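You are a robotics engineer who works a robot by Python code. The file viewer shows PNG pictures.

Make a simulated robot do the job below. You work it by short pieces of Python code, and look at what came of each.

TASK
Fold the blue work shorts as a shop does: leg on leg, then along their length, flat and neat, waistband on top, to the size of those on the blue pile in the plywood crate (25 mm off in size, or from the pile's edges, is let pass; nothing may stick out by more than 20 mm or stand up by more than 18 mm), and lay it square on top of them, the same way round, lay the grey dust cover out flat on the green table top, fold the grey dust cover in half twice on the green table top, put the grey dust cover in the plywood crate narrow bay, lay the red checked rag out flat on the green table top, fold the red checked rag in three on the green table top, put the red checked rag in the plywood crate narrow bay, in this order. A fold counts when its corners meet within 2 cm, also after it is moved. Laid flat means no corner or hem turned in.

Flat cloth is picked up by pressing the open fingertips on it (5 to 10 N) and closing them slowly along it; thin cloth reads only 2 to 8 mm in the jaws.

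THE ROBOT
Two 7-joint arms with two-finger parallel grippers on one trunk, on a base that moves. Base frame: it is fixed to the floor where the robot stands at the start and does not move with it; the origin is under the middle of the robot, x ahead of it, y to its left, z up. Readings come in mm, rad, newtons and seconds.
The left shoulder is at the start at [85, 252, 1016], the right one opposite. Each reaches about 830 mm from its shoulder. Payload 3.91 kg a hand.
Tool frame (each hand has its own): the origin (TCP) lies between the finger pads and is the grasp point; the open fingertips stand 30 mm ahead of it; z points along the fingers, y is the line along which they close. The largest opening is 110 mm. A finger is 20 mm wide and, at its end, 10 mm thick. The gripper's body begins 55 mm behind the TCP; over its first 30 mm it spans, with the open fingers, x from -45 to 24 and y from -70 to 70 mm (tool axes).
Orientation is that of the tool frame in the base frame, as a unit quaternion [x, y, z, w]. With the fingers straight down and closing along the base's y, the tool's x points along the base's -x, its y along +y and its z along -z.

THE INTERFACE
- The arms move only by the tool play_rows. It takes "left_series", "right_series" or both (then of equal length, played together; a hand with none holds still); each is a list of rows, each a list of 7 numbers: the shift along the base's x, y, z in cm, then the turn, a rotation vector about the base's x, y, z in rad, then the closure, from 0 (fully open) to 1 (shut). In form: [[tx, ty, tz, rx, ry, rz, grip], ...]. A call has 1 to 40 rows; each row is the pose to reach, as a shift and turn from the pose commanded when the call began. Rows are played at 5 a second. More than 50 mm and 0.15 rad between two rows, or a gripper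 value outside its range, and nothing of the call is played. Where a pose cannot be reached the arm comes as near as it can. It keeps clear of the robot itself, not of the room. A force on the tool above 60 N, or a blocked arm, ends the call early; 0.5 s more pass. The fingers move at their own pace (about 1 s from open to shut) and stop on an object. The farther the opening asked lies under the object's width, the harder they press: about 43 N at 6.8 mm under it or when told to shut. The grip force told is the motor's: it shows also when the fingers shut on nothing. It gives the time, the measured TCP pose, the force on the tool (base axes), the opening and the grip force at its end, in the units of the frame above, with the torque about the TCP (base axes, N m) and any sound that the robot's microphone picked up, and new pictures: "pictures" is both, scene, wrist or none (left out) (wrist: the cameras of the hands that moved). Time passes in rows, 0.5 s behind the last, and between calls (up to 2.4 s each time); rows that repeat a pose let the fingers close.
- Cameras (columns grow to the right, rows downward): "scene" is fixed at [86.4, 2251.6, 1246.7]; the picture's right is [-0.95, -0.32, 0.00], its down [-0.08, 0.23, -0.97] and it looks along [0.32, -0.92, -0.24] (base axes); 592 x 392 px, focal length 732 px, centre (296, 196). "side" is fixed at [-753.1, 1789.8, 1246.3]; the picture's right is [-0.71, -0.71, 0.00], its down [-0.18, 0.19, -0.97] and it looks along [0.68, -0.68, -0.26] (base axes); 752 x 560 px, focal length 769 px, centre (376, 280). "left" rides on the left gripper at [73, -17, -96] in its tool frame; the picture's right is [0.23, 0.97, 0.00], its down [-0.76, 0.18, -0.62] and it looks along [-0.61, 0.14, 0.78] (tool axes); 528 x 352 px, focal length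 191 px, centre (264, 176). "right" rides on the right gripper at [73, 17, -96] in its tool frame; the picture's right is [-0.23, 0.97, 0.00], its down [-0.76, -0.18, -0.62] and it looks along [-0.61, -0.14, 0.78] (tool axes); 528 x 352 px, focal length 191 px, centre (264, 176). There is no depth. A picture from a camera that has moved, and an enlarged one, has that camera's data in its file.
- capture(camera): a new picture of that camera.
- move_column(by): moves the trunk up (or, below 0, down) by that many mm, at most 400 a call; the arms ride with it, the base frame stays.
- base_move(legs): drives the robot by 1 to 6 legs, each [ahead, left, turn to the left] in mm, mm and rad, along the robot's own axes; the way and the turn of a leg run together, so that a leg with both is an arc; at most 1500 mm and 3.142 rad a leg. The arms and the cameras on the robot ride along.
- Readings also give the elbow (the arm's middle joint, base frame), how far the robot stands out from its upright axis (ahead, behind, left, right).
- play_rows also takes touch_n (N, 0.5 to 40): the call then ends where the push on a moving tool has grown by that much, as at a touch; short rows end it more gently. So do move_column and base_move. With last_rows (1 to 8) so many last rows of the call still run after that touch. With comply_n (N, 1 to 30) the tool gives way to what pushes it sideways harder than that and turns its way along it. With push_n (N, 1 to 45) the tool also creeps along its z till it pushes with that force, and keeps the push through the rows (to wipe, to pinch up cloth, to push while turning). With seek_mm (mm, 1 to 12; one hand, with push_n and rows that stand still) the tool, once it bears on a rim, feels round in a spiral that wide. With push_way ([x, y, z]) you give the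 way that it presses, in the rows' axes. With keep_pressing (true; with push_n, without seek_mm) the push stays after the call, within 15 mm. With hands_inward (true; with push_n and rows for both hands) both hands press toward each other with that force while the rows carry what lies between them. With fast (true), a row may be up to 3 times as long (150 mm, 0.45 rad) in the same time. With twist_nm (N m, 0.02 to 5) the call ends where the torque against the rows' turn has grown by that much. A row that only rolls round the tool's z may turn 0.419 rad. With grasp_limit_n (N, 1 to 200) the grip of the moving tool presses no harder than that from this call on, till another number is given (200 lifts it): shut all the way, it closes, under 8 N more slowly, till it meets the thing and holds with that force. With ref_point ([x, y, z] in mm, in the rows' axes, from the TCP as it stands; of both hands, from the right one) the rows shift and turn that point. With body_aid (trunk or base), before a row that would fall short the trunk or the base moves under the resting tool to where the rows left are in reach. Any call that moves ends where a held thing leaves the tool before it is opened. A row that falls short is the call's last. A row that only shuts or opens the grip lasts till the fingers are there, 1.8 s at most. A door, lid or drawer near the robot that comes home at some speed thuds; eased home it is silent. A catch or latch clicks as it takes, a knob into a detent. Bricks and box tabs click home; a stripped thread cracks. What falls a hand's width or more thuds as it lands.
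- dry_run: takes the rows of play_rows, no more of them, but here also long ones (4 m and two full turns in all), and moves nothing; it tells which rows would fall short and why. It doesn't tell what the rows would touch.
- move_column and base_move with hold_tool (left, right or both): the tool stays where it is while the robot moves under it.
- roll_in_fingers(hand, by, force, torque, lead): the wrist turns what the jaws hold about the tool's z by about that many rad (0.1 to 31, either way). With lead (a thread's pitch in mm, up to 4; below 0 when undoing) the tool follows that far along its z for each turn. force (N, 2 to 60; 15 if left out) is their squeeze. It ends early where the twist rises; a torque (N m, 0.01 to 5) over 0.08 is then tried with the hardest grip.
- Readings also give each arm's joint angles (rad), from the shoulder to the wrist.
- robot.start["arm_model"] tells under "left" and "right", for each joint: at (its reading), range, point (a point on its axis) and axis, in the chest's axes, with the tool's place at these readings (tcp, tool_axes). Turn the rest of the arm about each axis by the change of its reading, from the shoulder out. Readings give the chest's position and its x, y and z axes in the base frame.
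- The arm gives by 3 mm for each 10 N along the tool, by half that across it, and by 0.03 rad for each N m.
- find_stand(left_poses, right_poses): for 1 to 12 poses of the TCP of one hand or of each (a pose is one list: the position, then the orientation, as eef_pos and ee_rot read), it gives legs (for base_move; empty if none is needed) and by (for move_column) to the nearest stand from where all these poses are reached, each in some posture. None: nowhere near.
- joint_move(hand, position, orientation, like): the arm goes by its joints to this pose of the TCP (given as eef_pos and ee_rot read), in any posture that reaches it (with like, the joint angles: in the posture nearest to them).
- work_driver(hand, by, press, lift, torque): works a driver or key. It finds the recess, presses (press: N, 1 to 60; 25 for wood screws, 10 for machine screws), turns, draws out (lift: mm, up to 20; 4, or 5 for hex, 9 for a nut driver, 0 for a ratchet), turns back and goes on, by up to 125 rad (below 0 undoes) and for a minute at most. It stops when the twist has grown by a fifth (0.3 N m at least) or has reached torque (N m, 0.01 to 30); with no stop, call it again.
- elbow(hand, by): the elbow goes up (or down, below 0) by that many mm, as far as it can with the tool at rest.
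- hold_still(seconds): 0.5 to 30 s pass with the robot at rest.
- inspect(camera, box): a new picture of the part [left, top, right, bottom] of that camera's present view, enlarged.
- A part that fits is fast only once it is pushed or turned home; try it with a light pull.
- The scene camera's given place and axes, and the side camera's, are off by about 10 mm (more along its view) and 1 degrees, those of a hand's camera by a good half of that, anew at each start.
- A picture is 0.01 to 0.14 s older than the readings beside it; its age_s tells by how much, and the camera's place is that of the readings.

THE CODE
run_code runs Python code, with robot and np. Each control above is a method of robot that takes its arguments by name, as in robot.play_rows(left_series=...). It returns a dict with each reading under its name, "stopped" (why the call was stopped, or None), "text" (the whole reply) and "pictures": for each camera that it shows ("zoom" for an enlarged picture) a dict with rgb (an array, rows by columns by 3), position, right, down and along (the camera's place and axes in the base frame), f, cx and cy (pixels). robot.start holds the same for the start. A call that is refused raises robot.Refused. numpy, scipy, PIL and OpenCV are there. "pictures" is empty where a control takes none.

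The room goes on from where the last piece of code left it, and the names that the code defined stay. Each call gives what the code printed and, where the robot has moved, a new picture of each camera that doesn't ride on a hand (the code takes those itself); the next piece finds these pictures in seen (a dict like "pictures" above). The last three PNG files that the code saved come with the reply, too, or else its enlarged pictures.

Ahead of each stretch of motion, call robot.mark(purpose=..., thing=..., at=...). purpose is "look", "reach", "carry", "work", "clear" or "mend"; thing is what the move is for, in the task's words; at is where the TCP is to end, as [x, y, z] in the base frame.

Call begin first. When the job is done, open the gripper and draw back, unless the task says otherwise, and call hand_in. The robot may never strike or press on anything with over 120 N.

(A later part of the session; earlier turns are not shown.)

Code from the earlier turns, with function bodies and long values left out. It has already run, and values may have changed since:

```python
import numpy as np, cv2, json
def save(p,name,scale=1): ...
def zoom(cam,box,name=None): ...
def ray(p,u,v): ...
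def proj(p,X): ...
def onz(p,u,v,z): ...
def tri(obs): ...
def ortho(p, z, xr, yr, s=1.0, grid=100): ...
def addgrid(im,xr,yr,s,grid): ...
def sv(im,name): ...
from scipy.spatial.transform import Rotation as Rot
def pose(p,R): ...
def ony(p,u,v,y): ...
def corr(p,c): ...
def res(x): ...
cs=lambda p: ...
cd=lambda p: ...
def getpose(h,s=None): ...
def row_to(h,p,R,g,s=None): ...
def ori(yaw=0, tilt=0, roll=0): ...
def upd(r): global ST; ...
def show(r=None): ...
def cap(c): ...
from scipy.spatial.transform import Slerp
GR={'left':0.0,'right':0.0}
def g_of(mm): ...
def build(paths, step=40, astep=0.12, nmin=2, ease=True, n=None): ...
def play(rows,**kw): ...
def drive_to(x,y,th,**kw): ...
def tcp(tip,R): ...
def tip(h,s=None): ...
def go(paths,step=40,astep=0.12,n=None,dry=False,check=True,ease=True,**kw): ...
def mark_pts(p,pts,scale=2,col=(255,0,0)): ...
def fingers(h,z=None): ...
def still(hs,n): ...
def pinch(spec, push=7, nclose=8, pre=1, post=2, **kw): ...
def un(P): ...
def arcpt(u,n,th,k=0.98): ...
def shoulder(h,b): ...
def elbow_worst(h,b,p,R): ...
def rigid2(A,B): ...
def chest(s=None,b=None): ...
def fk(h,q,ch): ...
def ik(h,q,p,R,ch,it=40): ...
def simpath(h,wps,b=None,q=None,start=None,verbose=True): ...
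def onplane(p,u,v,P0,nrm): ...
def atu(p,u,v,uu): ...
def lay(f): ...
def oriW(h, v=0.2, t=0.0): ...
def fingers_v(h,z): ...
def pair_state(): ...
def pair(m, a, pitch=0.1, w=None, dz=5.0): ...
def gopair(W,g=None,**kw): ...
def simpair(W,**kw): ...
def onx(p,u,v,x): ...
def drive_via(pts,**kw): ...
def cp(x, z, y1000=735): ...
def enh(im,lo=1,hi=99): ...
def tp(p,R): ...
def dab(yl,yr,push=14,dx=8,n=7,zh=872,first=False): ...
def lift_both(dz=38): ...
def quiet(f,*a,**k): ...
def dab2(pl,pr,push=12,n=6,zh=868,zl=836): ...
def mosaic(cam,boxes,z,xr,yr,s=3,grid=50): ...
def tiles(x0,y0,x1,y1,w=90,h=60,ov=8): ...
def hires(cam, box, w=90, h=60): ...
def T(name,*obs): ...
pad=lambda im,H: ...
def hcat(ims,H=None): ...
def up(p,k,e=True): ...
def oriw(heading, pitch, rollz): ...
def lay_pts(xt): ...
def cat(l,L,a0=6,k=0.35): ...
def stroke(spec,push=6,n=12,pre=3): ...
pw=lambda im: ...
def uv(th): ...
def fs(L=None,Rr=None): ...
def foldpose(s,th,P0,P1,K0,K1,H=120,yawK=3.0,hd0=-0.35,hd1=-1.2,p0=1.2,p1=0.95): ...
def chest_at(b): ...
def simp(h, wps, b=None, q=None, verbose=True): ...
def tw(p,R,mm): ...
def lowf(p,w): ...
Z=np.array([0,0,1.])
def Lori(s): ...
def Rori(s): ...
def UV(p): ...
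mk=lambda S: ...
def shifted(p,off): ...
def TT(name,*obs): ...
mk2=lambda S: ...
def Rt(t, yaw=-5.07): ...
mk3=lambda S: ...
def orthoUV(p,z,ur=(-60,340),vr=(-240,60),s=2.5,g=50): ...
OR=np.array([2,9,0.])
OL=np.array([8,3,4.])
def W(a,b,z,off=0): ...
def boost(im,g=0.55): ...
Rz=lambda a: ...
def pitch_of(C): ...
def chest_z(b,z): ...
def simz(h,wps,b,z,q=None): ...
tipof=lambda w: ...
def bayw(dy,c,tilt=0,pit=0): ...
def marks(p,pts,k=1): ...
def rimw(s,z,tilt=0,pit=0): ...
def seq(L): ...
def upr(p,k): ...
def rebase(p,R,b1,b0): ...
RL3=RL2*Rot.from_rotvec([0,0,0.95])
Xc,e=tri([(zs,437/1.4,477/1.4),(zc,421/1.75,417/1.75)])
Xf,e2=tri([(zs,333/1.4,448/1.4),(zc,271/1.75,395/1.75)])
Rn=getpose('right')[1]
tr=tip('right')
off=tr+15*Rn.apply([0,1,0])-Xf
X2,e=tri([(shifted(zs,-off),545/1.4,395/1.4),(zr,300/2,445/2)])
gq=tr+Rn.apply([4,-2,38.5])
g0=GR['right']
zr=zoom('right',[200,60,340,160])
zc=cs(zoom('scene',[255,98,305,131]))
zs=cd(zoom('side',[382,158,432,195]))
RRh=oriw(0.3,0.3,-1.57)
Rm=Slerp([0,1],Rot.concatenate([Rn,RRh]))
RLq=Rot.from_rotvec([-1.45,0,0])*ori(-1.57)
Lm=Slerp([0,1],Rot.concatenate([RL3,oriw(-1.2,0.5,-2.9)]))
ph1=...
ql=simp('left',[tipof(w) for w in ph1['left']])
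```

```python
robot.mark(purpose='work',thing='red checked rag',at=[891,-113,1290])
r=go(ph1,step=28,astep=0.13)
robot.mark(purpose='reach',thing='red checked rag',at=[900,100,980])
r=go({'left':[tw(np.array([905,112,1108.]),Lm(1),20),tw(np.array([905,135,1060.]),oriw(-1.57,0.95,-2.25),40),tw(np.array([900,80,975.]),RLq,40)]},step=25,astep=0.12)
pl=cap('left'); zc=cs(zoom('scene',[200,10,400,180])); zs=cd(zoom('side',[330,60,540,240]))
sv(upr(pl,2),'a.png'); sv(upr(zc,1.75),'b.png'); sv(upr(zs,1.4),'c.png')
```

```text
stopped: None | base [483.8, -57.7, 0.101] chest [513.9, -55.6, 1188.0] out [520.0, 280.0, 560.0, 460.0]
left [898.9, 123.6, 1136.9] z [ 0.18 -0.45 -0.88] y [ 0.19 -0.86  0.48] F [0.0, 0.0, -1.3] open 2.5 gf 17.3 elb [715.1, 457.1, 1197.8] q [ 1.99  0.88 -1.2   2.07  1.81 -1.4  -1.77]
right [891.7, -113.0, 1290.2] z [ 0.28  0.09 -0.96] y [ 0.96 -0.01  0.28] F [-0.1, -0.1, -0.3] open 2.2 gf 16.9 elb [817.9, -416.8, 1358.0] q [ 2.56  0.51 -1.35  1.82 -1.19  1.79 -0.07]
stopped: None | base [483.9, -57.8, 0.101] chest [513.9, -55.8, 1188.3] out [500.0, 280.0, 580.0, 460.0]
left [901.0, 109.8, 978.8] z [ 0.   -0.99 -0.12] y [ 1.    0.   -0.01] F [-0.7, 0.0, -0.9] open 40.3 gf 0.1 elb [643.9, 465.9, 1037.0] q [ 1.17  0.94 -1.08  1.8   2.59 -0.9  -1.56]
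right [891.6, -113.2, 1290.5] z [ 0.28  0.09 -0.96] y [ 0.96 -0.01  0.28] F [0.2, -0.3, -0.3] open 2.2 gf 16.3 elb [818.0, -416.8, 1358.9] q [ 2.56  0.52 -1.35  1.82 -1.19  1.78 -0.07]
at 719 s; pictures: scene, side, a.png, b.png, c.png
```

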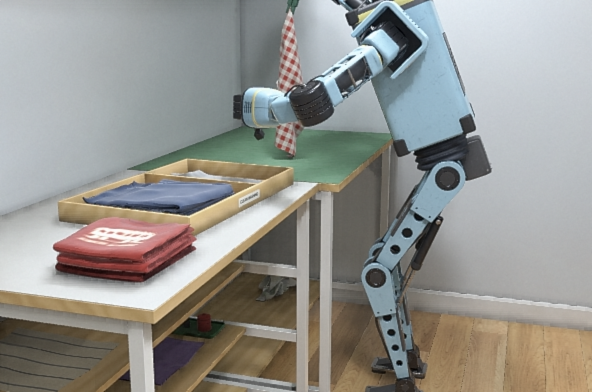

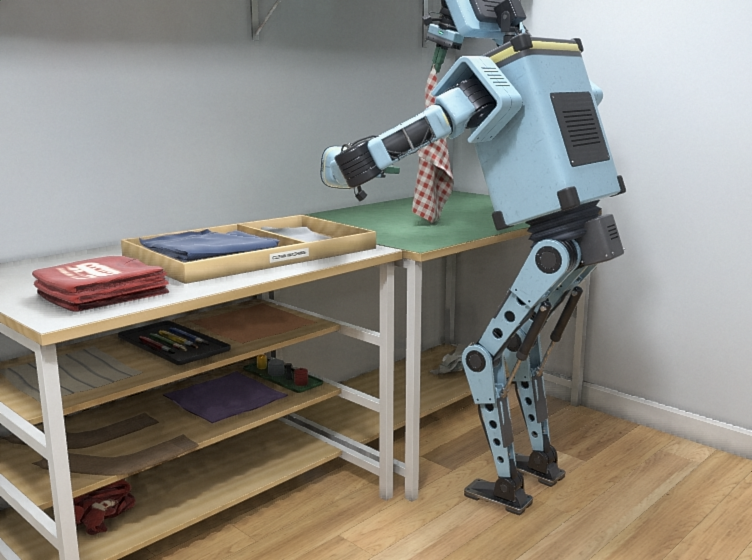

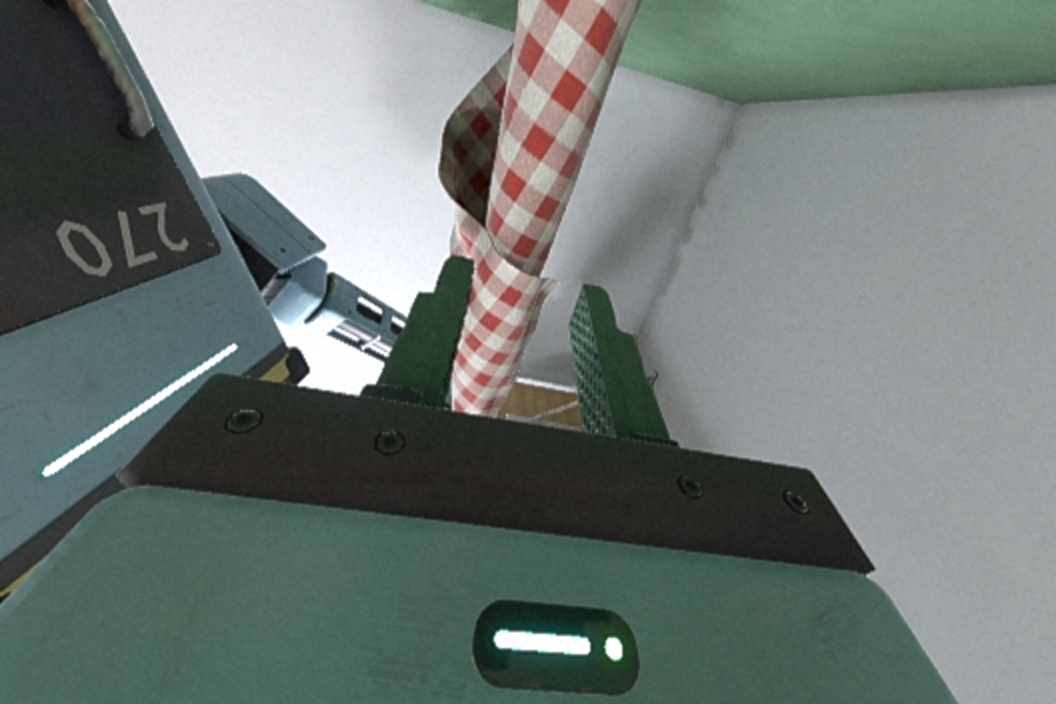

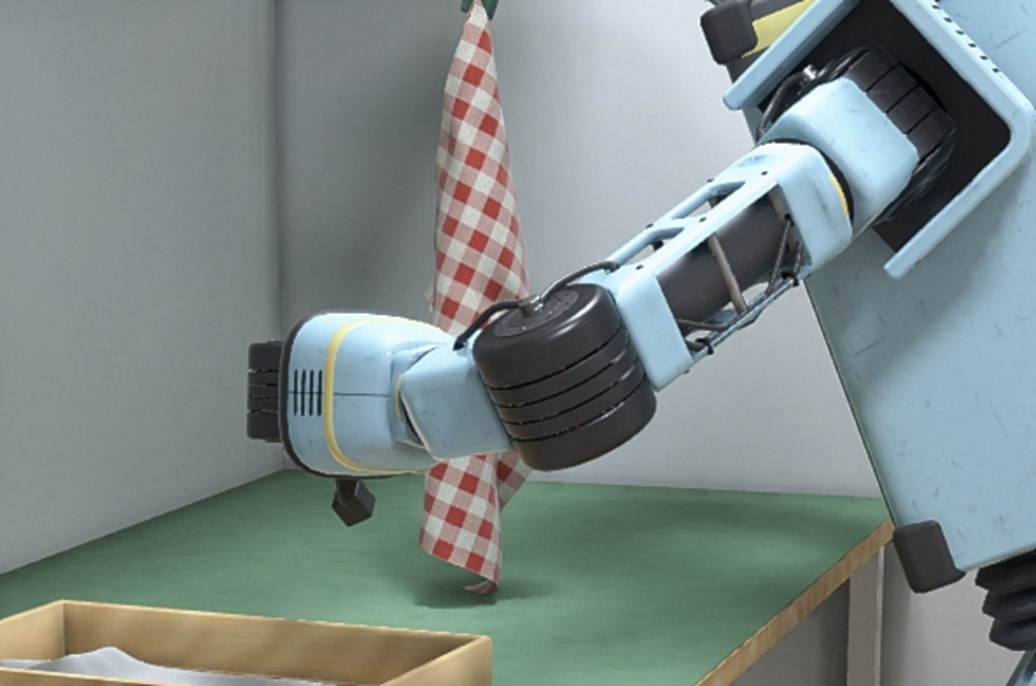

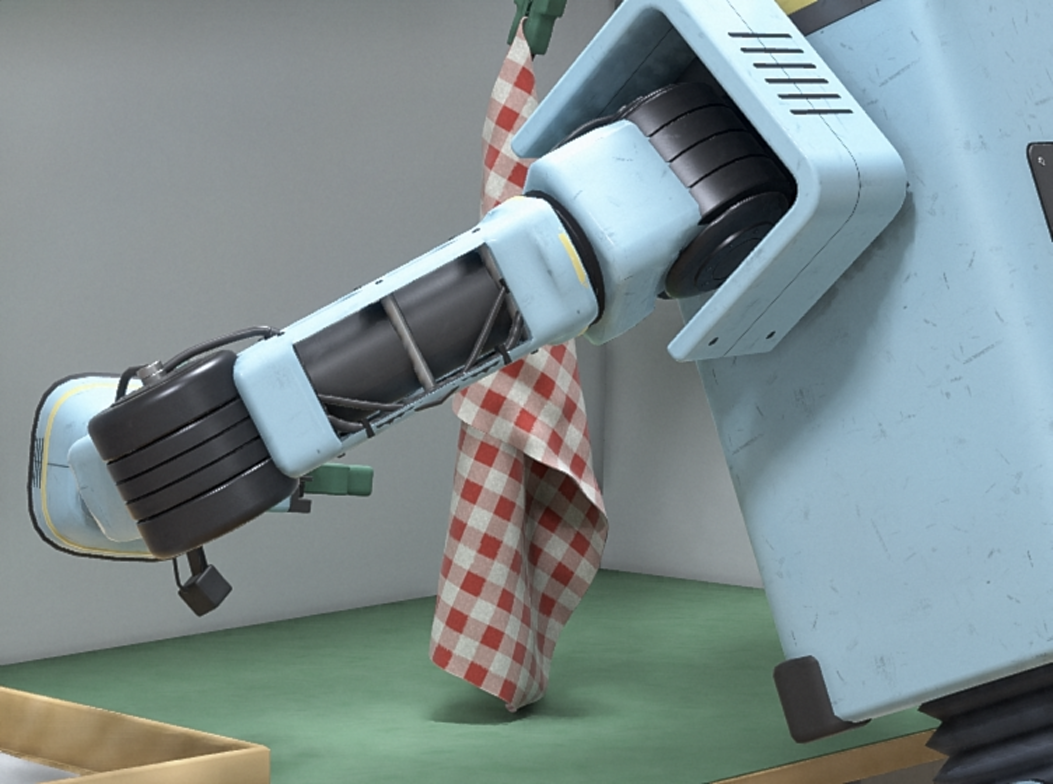

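```python
zl=zoom('left',[210,100,320,200]); zc=cs(zoom('scene',[265,60,315,100])); zs=cd(zoom('side',[400,125,460,175]))
sv(upr(zl,2),'a.png'); sv(upr(zc,1.75),'b.png'); sv(upr(zs,1.4),'c.png')
```

```text
at 722 s; pictures: a.png, b.png, c.png
```

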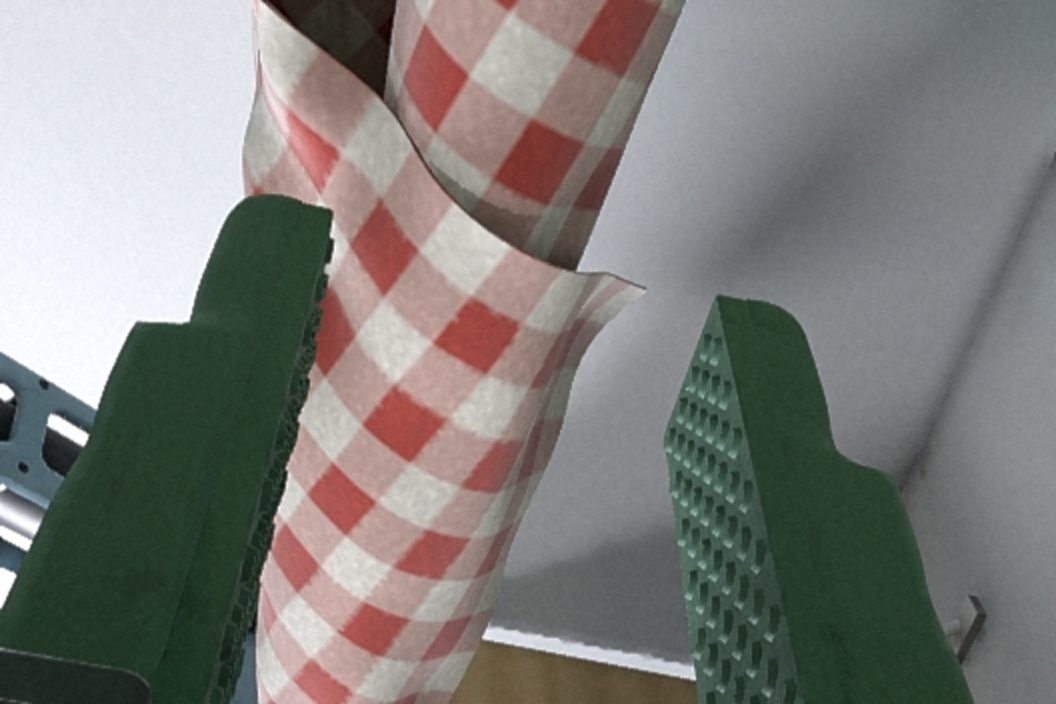

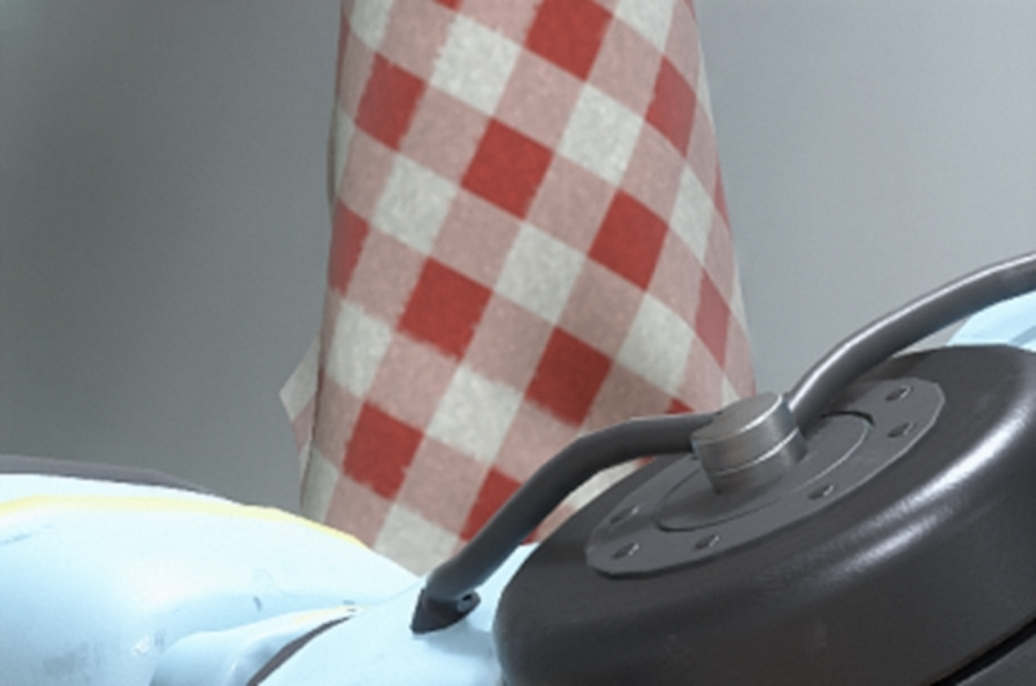

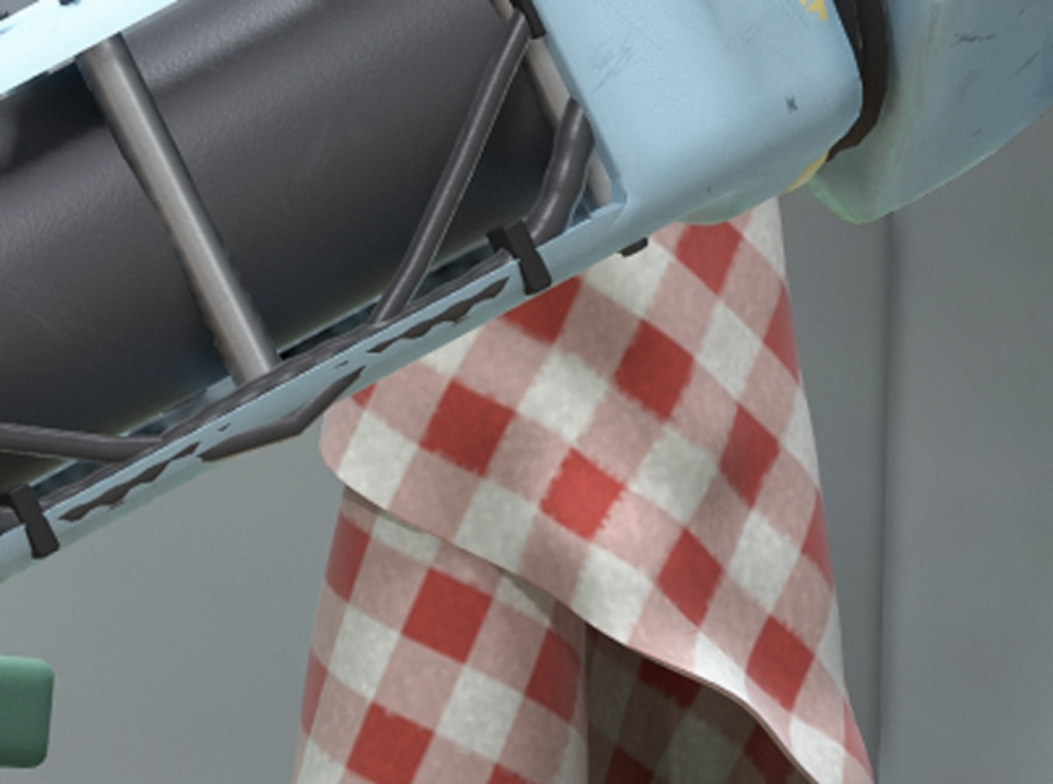

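```python
Lp=shifted(zl,OL)
T('C3',(Lp,2,646,289),(zc,1.75,280,393))
T('hem white',(Lp,2,503,240),(zs,1.4,385,511))
T('hem white2',(Lp,2,452,200),(zs,1.4,450,545))
T('red A',(Lp,2,477,336),(zs,1.4,467,426),(zc,1.75,382,450))
T('red A alt',(Lp,2,477,336),(zs,1.4,467,426),(zc,1.75,490,505))
T('red B',(Lp,2,385,245),(zs,1.4,583,493))
T('hem curl',(Lp,2,578,271),(zs,1.4,337,475))
T('hem curl2',(Lp,2,610,274),(zc,1.75,300,452))
print(tip('right')-OR, zl['position'])
pr=cap('right'); sv(upr(zoom('right',[180,20,360,180]),2),'a.png')
```

```text
C3 (array([ 945.6, -122.7, 1031.5]), [0.8, 0.8])
hem white (array([ 898.1,  -57.2, 1000.3]), [4.7, 4.7])
hem white2 (array([886.1, -63. , 995.1]), [5.9, 5.9])
red A (array([ 899.1,  -72.6, 1023.3]), [9.3, 14.4, 6.7])
red A alt (array([ 889.1,  -67.7, 1019.5]), [15.6, 8.0, 7.9])
red B (array([ 871.8,  -82.6, 1009.7]), [11.3, 11.3])
hem curl (array([ 915.6,  -62. , 1005.5]), [4.4, 4.4])
hem curl2 (array([ 932. ,  -99.4, 1021.9]), [0.2, 0.2])
[ 898.03  -119.48  1261.838] [883.1 212.8 917.6]
at 723 s; pictures: a.png
```

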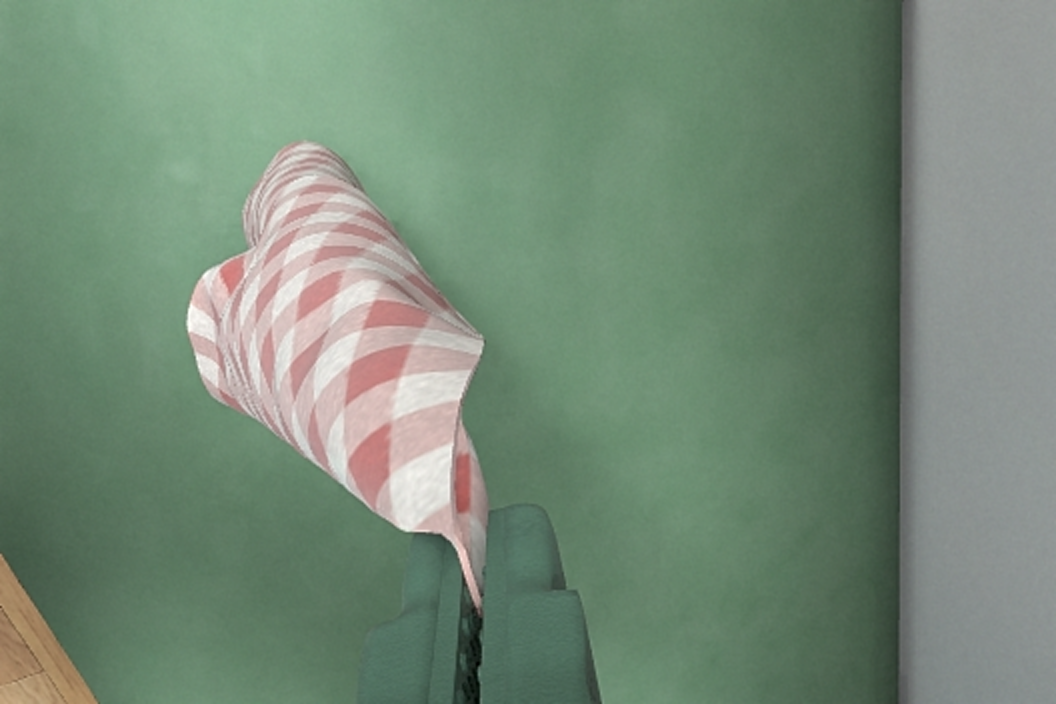

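```python
RR2=RRh*Rot.from_rotvec([0,0,-2.55])
RLq=Rot.from_rotvec([-1.3,0,0])*ori(-1.57)
paths={'right':[tp(np.array([905,-105,1278.]),RRh*Rot.from_rotvec([0,0,-0.5])),tp(np.array([915,-95,1282.]),RRh*Rot.from_rotvec([0,0,-1.5])),tp(np.array([920,-90,1282.]),RR2)],
       'left':[tw(np.array([897,75,995.]),RLq,40),tw(np.array([892,55,1025.]),RLq,36),tw(np.array([888,25,1060.]),RLq,32)]}
simp('right',[tipof(w) for w in paths['right']]); simp('left',[tipof(w) for w in paths['left']])
robot.mark(purpose='reach',thing='red checked rag',at=[888,-45,1060])
r=go(paths,step=25,astep=0.13)
zl=zoom('left',[190,60,340,200]); zc=cs(zoom('scene',[245,30,335,100])); zs=cd(zoom('side',[380,100,480,175]))
sv(upr(zl,2),'a.png'); sv(upr(zoom('right',[180,20,360,180]),2),'b.png'); sv(hcat([upr(zs,1),upr(zc,560/392)]),'c.png')
```

```text
right q [ 2.4   0.37 -1.12  1.67 -1.35  1.99 -2.63] margin 0.02 j6 err 0 elbow [ 850. -371. 1328.] min y -414 z 1328
  left q [ 1.5   0.93 -1.21  2.03  2.35 -0.73 -1.07] margin 0.35 j5 err 0 elbow [ 683.  467. 1093.] min y 467 z 1053
stopped: None | base [483.8, -57.8, 0.101] chest [513.5, -55.8, 1188.3] out [490.0, 280.0, 580.0, 430.0]
left [887.1, 53.9, 1067.7] z [-0.01 -0.96 -0.27] y [ 1.   -0.01  0.  ] F [-0.5, 0.1, -1.4] open 31.7 gf 0.1 elb [682.1, 463.0, 1082.0] q [ 1.44  0.92 -1.14  2.03  2.31 -0.77 -1.05]
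right [911.3, -92.9, 1310.3] z [ 0.28  0.08 -0.96] y [-0.81  0.56 -0.19] F [0.0, -0.6, -0.2] open 2.2 gf 16.5 elb [824.9, -388.1, 1364.0] q [ 2.56  0.42 -1.34  1.67 -1.23  1.83 -2.68]
at 729 s; pictures: scene, side, a.png, b.png, c.png
```

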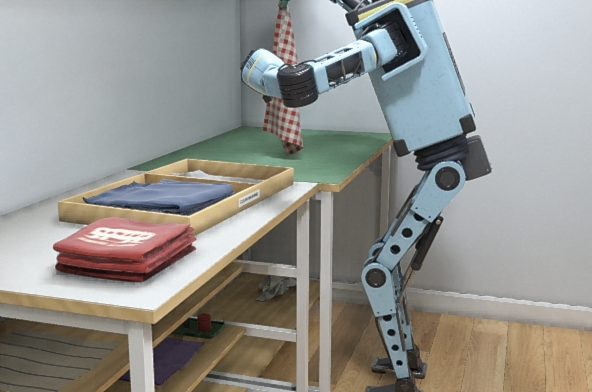

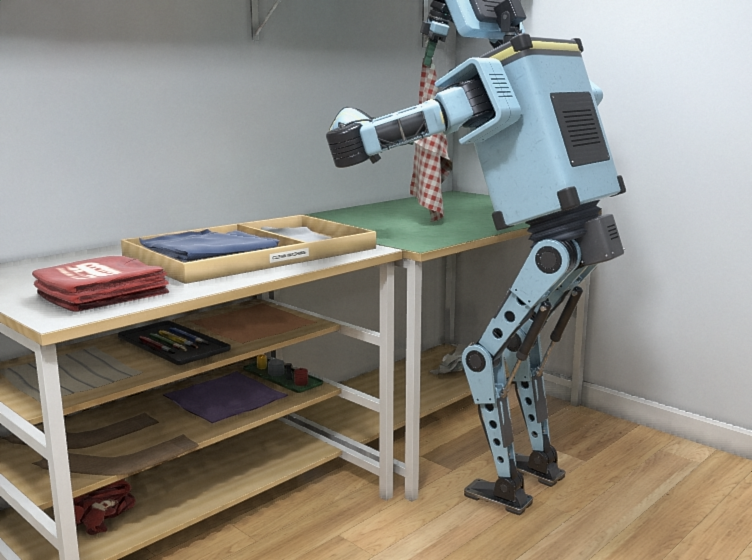

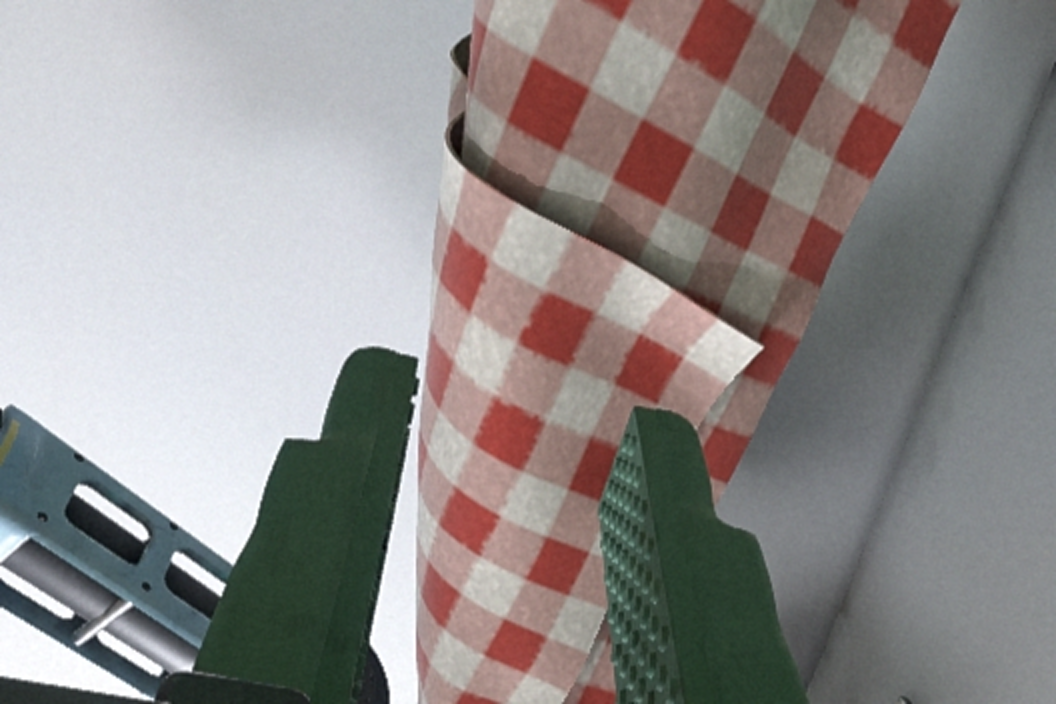

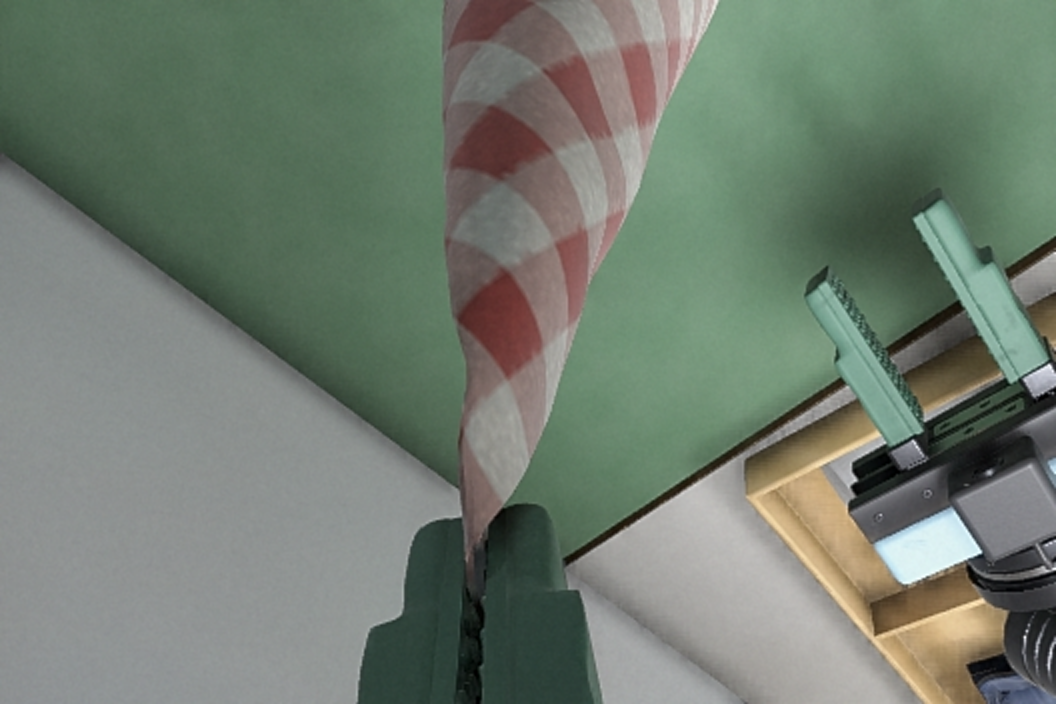

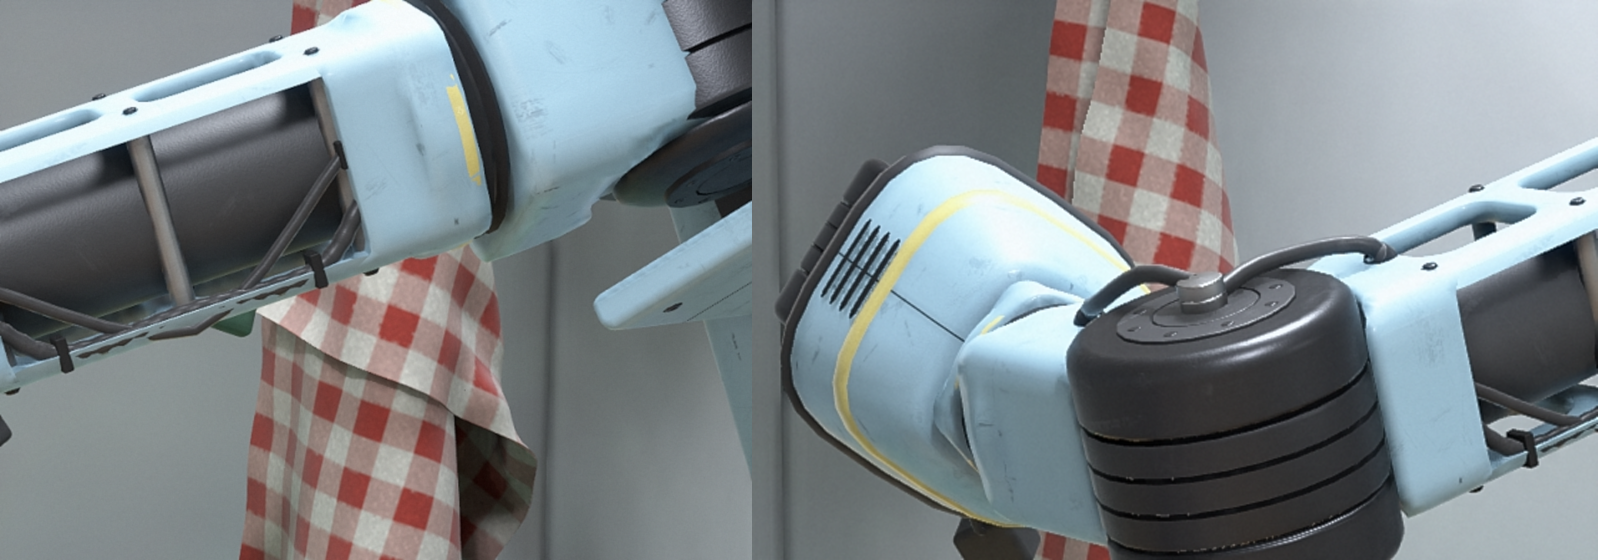

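```python
zl=zoom('left',[240,85,330,160]); zs=cd(zoom('side',[402,130,442,160]))
sv(upr(zl,2),'a.png'); sv(upr(zs,1.4),'b.png'); sv(upr(zoom('right',[200,0,400,133]),2),'c.png')
```

```text
at 729 s; pictures: a.png, b.png, c.png
```

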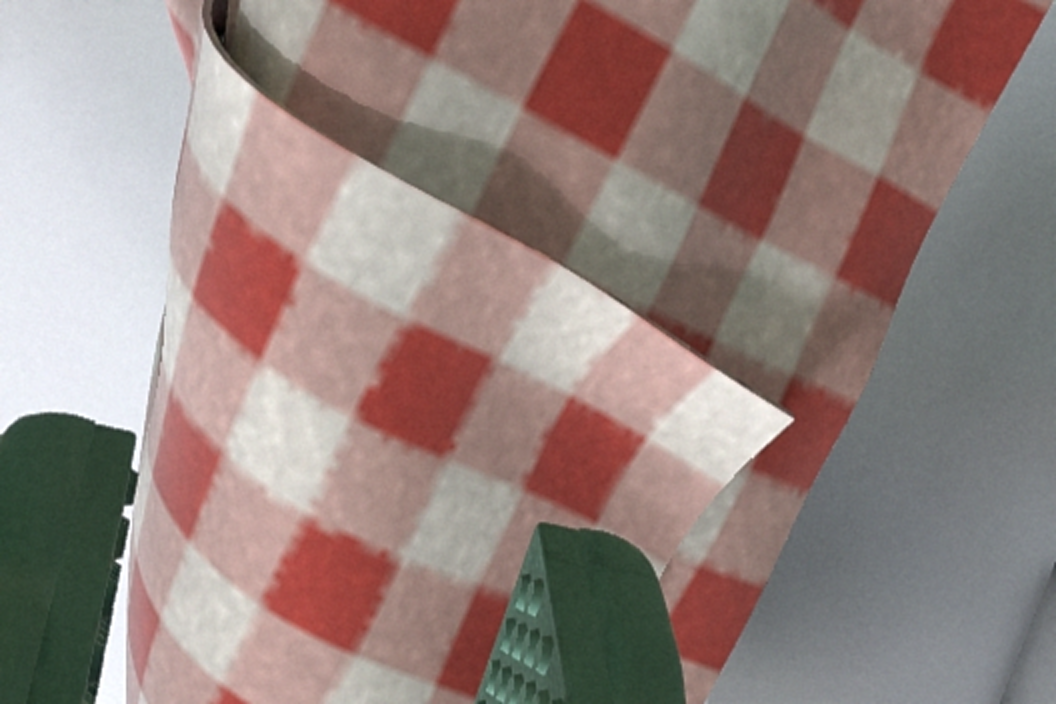

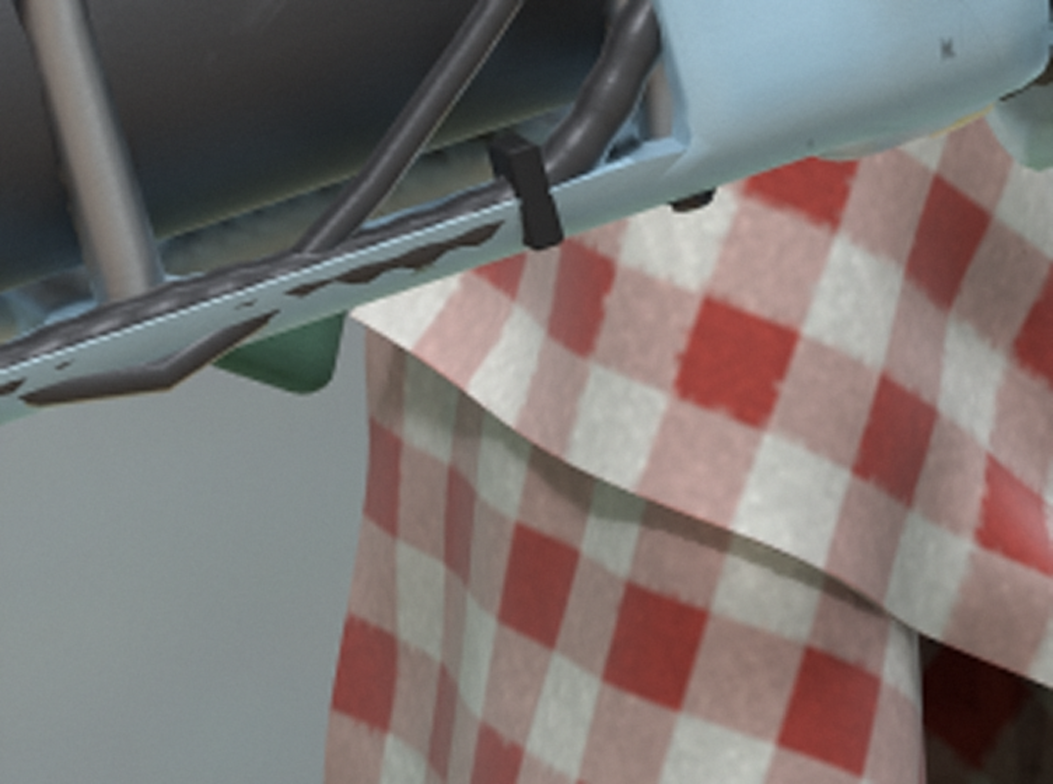

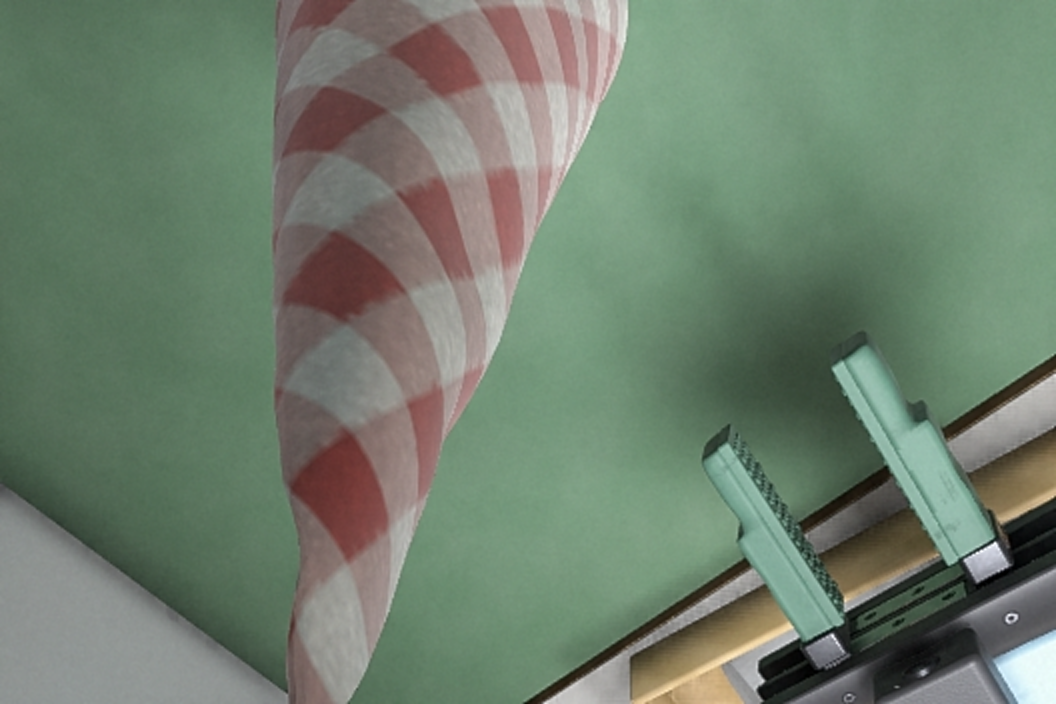

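```python
Lp=shifted(zl,OL)
for n,p1,p2 in [('C3',(794,419),(349,313)),('1',(715,368),(411,351)),('2',(636,315),(467,391)),('3',(545,256),(511,428)),('4',(460,211),(563,461)),('5',(358,157),(637,494)),('6',(260,92),(731,532)),
               ('in 1,1',(648,437),(460,278)),('in 2,1',(575,397),(515,303)),('body red',(600,80),(660,648)),('body red2',(752,168),(540,585)),('body red3',(888,240),(458,522))]:
    T(n,(Lp,2,*p1),(zs,1.4,*p2))
zl2=zoom('left',[240,85,330,160]); sv(upr(zl2,2),'a.png')
```

```text
C3 (array([ 946.7,  -80.8, 1043.1]), [0.1, 0.1])
1 (array([ 933.7,  -79.9, 1038.7]), [0.3, 0.3])
2 (array([ 920.8,  -77.6, 1034.1]), [0.5, 0.5])
3 (array([ 906.1,  -70.9, 1029.7]), [0.0, 0.0])
4 (array([ 893.9,  -68.4, 1026.4]), [0.4, 0.4])
5 (array([ 880.4,  -69. , 1022.9]), [0.6, 0.6])
6 (array([ 867.5,  -74.6, 1018.2]), [0.8, 0.8])
in 1,1 (array([ 928.4,  -84. , 1049.5]), [0.7, 0.7])
in 2,1 (array([ 917. ,  -83.3, 1046.5]), [0.5, 0.5])
body red (array([ 914.4, -112.8, 1001.1]), [6.0, 6.0])
body red2 (array([ 939.5, -114.1, 1007.9]), [5.6, 5.6])
body red3 (array([ 966.7, -125.9, 1013.7]), [5.0, 5.0])
at 729 s; pictures: a.png
```

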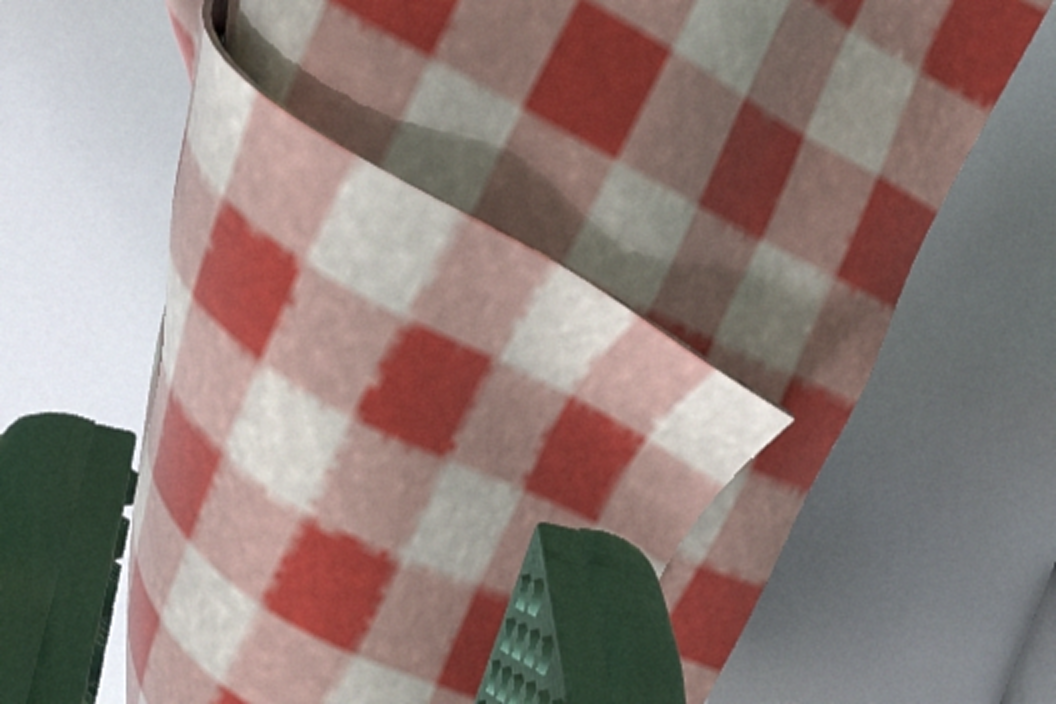

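```python
C3=np.array([946.7,-80.8,1043.1])+OL
for sh in ([-80,20,0],[-110,20,-10],[-110,50,-20]):
    sh=np.array(sh,float); print(sh)
    simp('right',[(np.array([920,-90,1282.])+sh,RR2)])
    for hd in (-2.35,-2.55):
        Rl_=Rot.from_rotvec([0,0,hd+1.57])*Rot.from_rotvec([-1.27,0,0])*ori(-1.57); zq=Rl_.apply([0,0,1])
        simp('left',[(C3+sh-30*zq,Rl_),(C3+sh+17*zq,Rl_)])
```

```text
[-80.  20.   0.]
  right q [ 2.62  0.38 -1.28  1.83 -1.11  1.81 -2.44] margin 0.18 j6 err 0 elbow [ 812. -377. 1385.] min y -386 z 1370
  left q [ 1.58  0.32 -1.23  1.43  2.43 -1.49 -1.38] margin 0.39 j6 err 0 elbow [ 803.  305. 1071.] min y 305 z 1071
  left q [ 1.62  0.2  -1.25  1.25  2.46 -1.71 -1.48] margin 0.16 j6 err 0 elbow [ 817.  267. 1080.] min y 257 z 1072
[-110.   20.  -10.]
  right q [ 2.64  0.38 -1.26  1.92 -1.06  1.79 -2.34] margin 0.18 j6 err 0 elbow [ 808. -377. 1390.] min y -387 z 1371
  left q [ 1.54  0.37 -1.24  1.57  2.41 -1.41 -1.35] margin 0.41 j5 err 0 elbow [ 792.  321. 1060.] min y 321 z 1060
  left q [ 1.58  0.26 -1.26  1.41  2.45 -1.63 -1.45] margin 0.25 j6 err 0 elbow [ 808.  285. 1067.] min y 281 z 1067
[-110.   50.  -20.]
  right q [ 2.63  0.3  -1.28  1.88 -1.1   1.76 -2.32] margin 0.19 j6 err 0 elbow [ 813. -350. 1391.] min y -382 z 1370
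  left q [ 1.52  0.44 -1.23  1.59  2.42 -1.45 -1.39] margin 0.40 j5 err 0 elbow [ 780.  342. 1056.] min y 342 z 1056
  left q [ 1.55  0.33 -1.25  1.44  2.45 -1.66 -1.47] margin 0.22 j6 err 0 elbow [ 798.  308. 1062.] min y 302 z 1062
at 729 s; pictures: none, as the robot has not moved
```

```python
sh=np.array([-100,20,0.]); hd=-2.5
Rl_=Rot.from_rotvec([0,0,hd+1.57])*Rot.from_rotvec([-1.27,0,0])*ori(-1.57); zq=Rl_.apply([0,0,1])
pre=C3+sh-32*zq+6*Z
robot.mark(purpose='reach',thing='red checked rag',at=[float(x) for x in tcp(C3+sh+17*zq,Rl_)])
r=go({'right':[tp(np.array([920,-90,1282.])+sh,RR2)],'left':[tw(pre,Rl_,28)]},step=9,astep=0.08)
zl=zoom('left',[200,70,330,190]); zc=cs(zoom('scene',[275,30,345,100])); zs=cd(zoom('side',[405,115,485,175]))
sv(upr(zl,2),'a.png'); sv(upr(zoom('right',[200,0,400,133]),2),'b.png'); sv(hcat([upr(zs,1),upr(zc,560/392)]),'c.png')
```

```text
DRY 14 right hand would fall short: row 14 (row 14: the arm would meet the robot's body; short by 6.0 mm and 0.0 rad; the last pose is in reach with the trunk moved by 50.0 mm; with body_aid the robot looks for a place from which the rows are in reach)
Traceback (most recent call last):
  File "code326", line 5, in <module>
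    r=go({'right':[tp(np.array([920,-90,1282.])+sh,RR2)],'left':[tw(pre,Rl_,28)]},step=9,astep=0.08)
  File "code19", line 11, in go
    raise RuntimeError('not in reach')
RuntimeError: not in reach
at 729 s; pictures: scene, side
```

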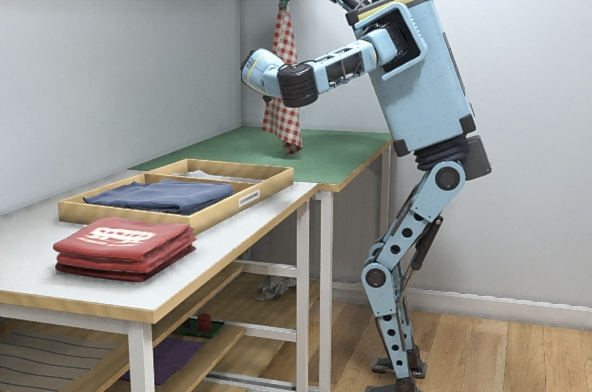

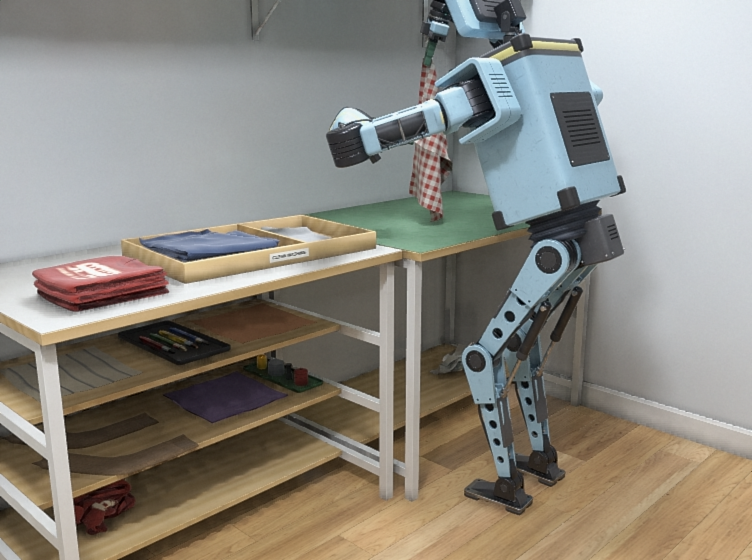

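```python
sh=np.array([-72,20,0.]); hd=-2.45
Rl_=Rot.from_rotvec([0,0,hd+1.57])*Rot.from_rotvec([-1.27,0,0])*ori(-1.57); zq=Rl_.apply([0,0,1])
pre=C3+sh-32*zq+6*Z
robot.mark(purpose='reach',thing='red checked rag',at=[float(x) for x in tcp(C3+sh+17*zq,Rl_)])
r=go({'right':[tp(np.array([920,-90,1282.])+sh,RR2)],'left':[tw(pre,Rl_,28)]},step=9,astep=0.08)
zl=zoom('left',[200,70,330,190]); zc=cs(zoom('scene',[265,30,335,100])); zs=cd(zoom('side',[405,115,485,175]))
sv(upr(zl,2),'a.png'); sv(upr(zoom('right',[200,0,400,133]),2),'b.png'); sv(hcat([upr(zs,1),upr(zc,560/392)]),'c.png')
```

```text
stopped: None | base [483.8, -57.8, 0.101] chest [513.8, -55.9, 1188.2] out [660.0, 280.0, 380.0, 420.0]
left [928.3, -20.7, 1072.2] z [-0.73 -0.61 -0.3 ] y [ 0.64 -0.77  0.  ] F [-1.4, -1.0, 0.3] open 28.4 gf 0.1 elb [820.1, 277.9, 1098.0] q [ 1.67  0.23 -1.21  1.14  2.48 -1.75 -1.49]
right [839.2, -72.2, 1310.9] z [ 0.28  0.09 -0.96] y [-0.8   0.57 -0.18] F [0.2, -0.2, -0.5] open 2.2 gf 16.8 elb [815.9, -375.9, 1381.0] q [ 2.61  0.38 -1.27  1.81 -1.13  1.82 -2.45]
at 733 s; pictures: scene, side, a.png, b.png, c.png
```

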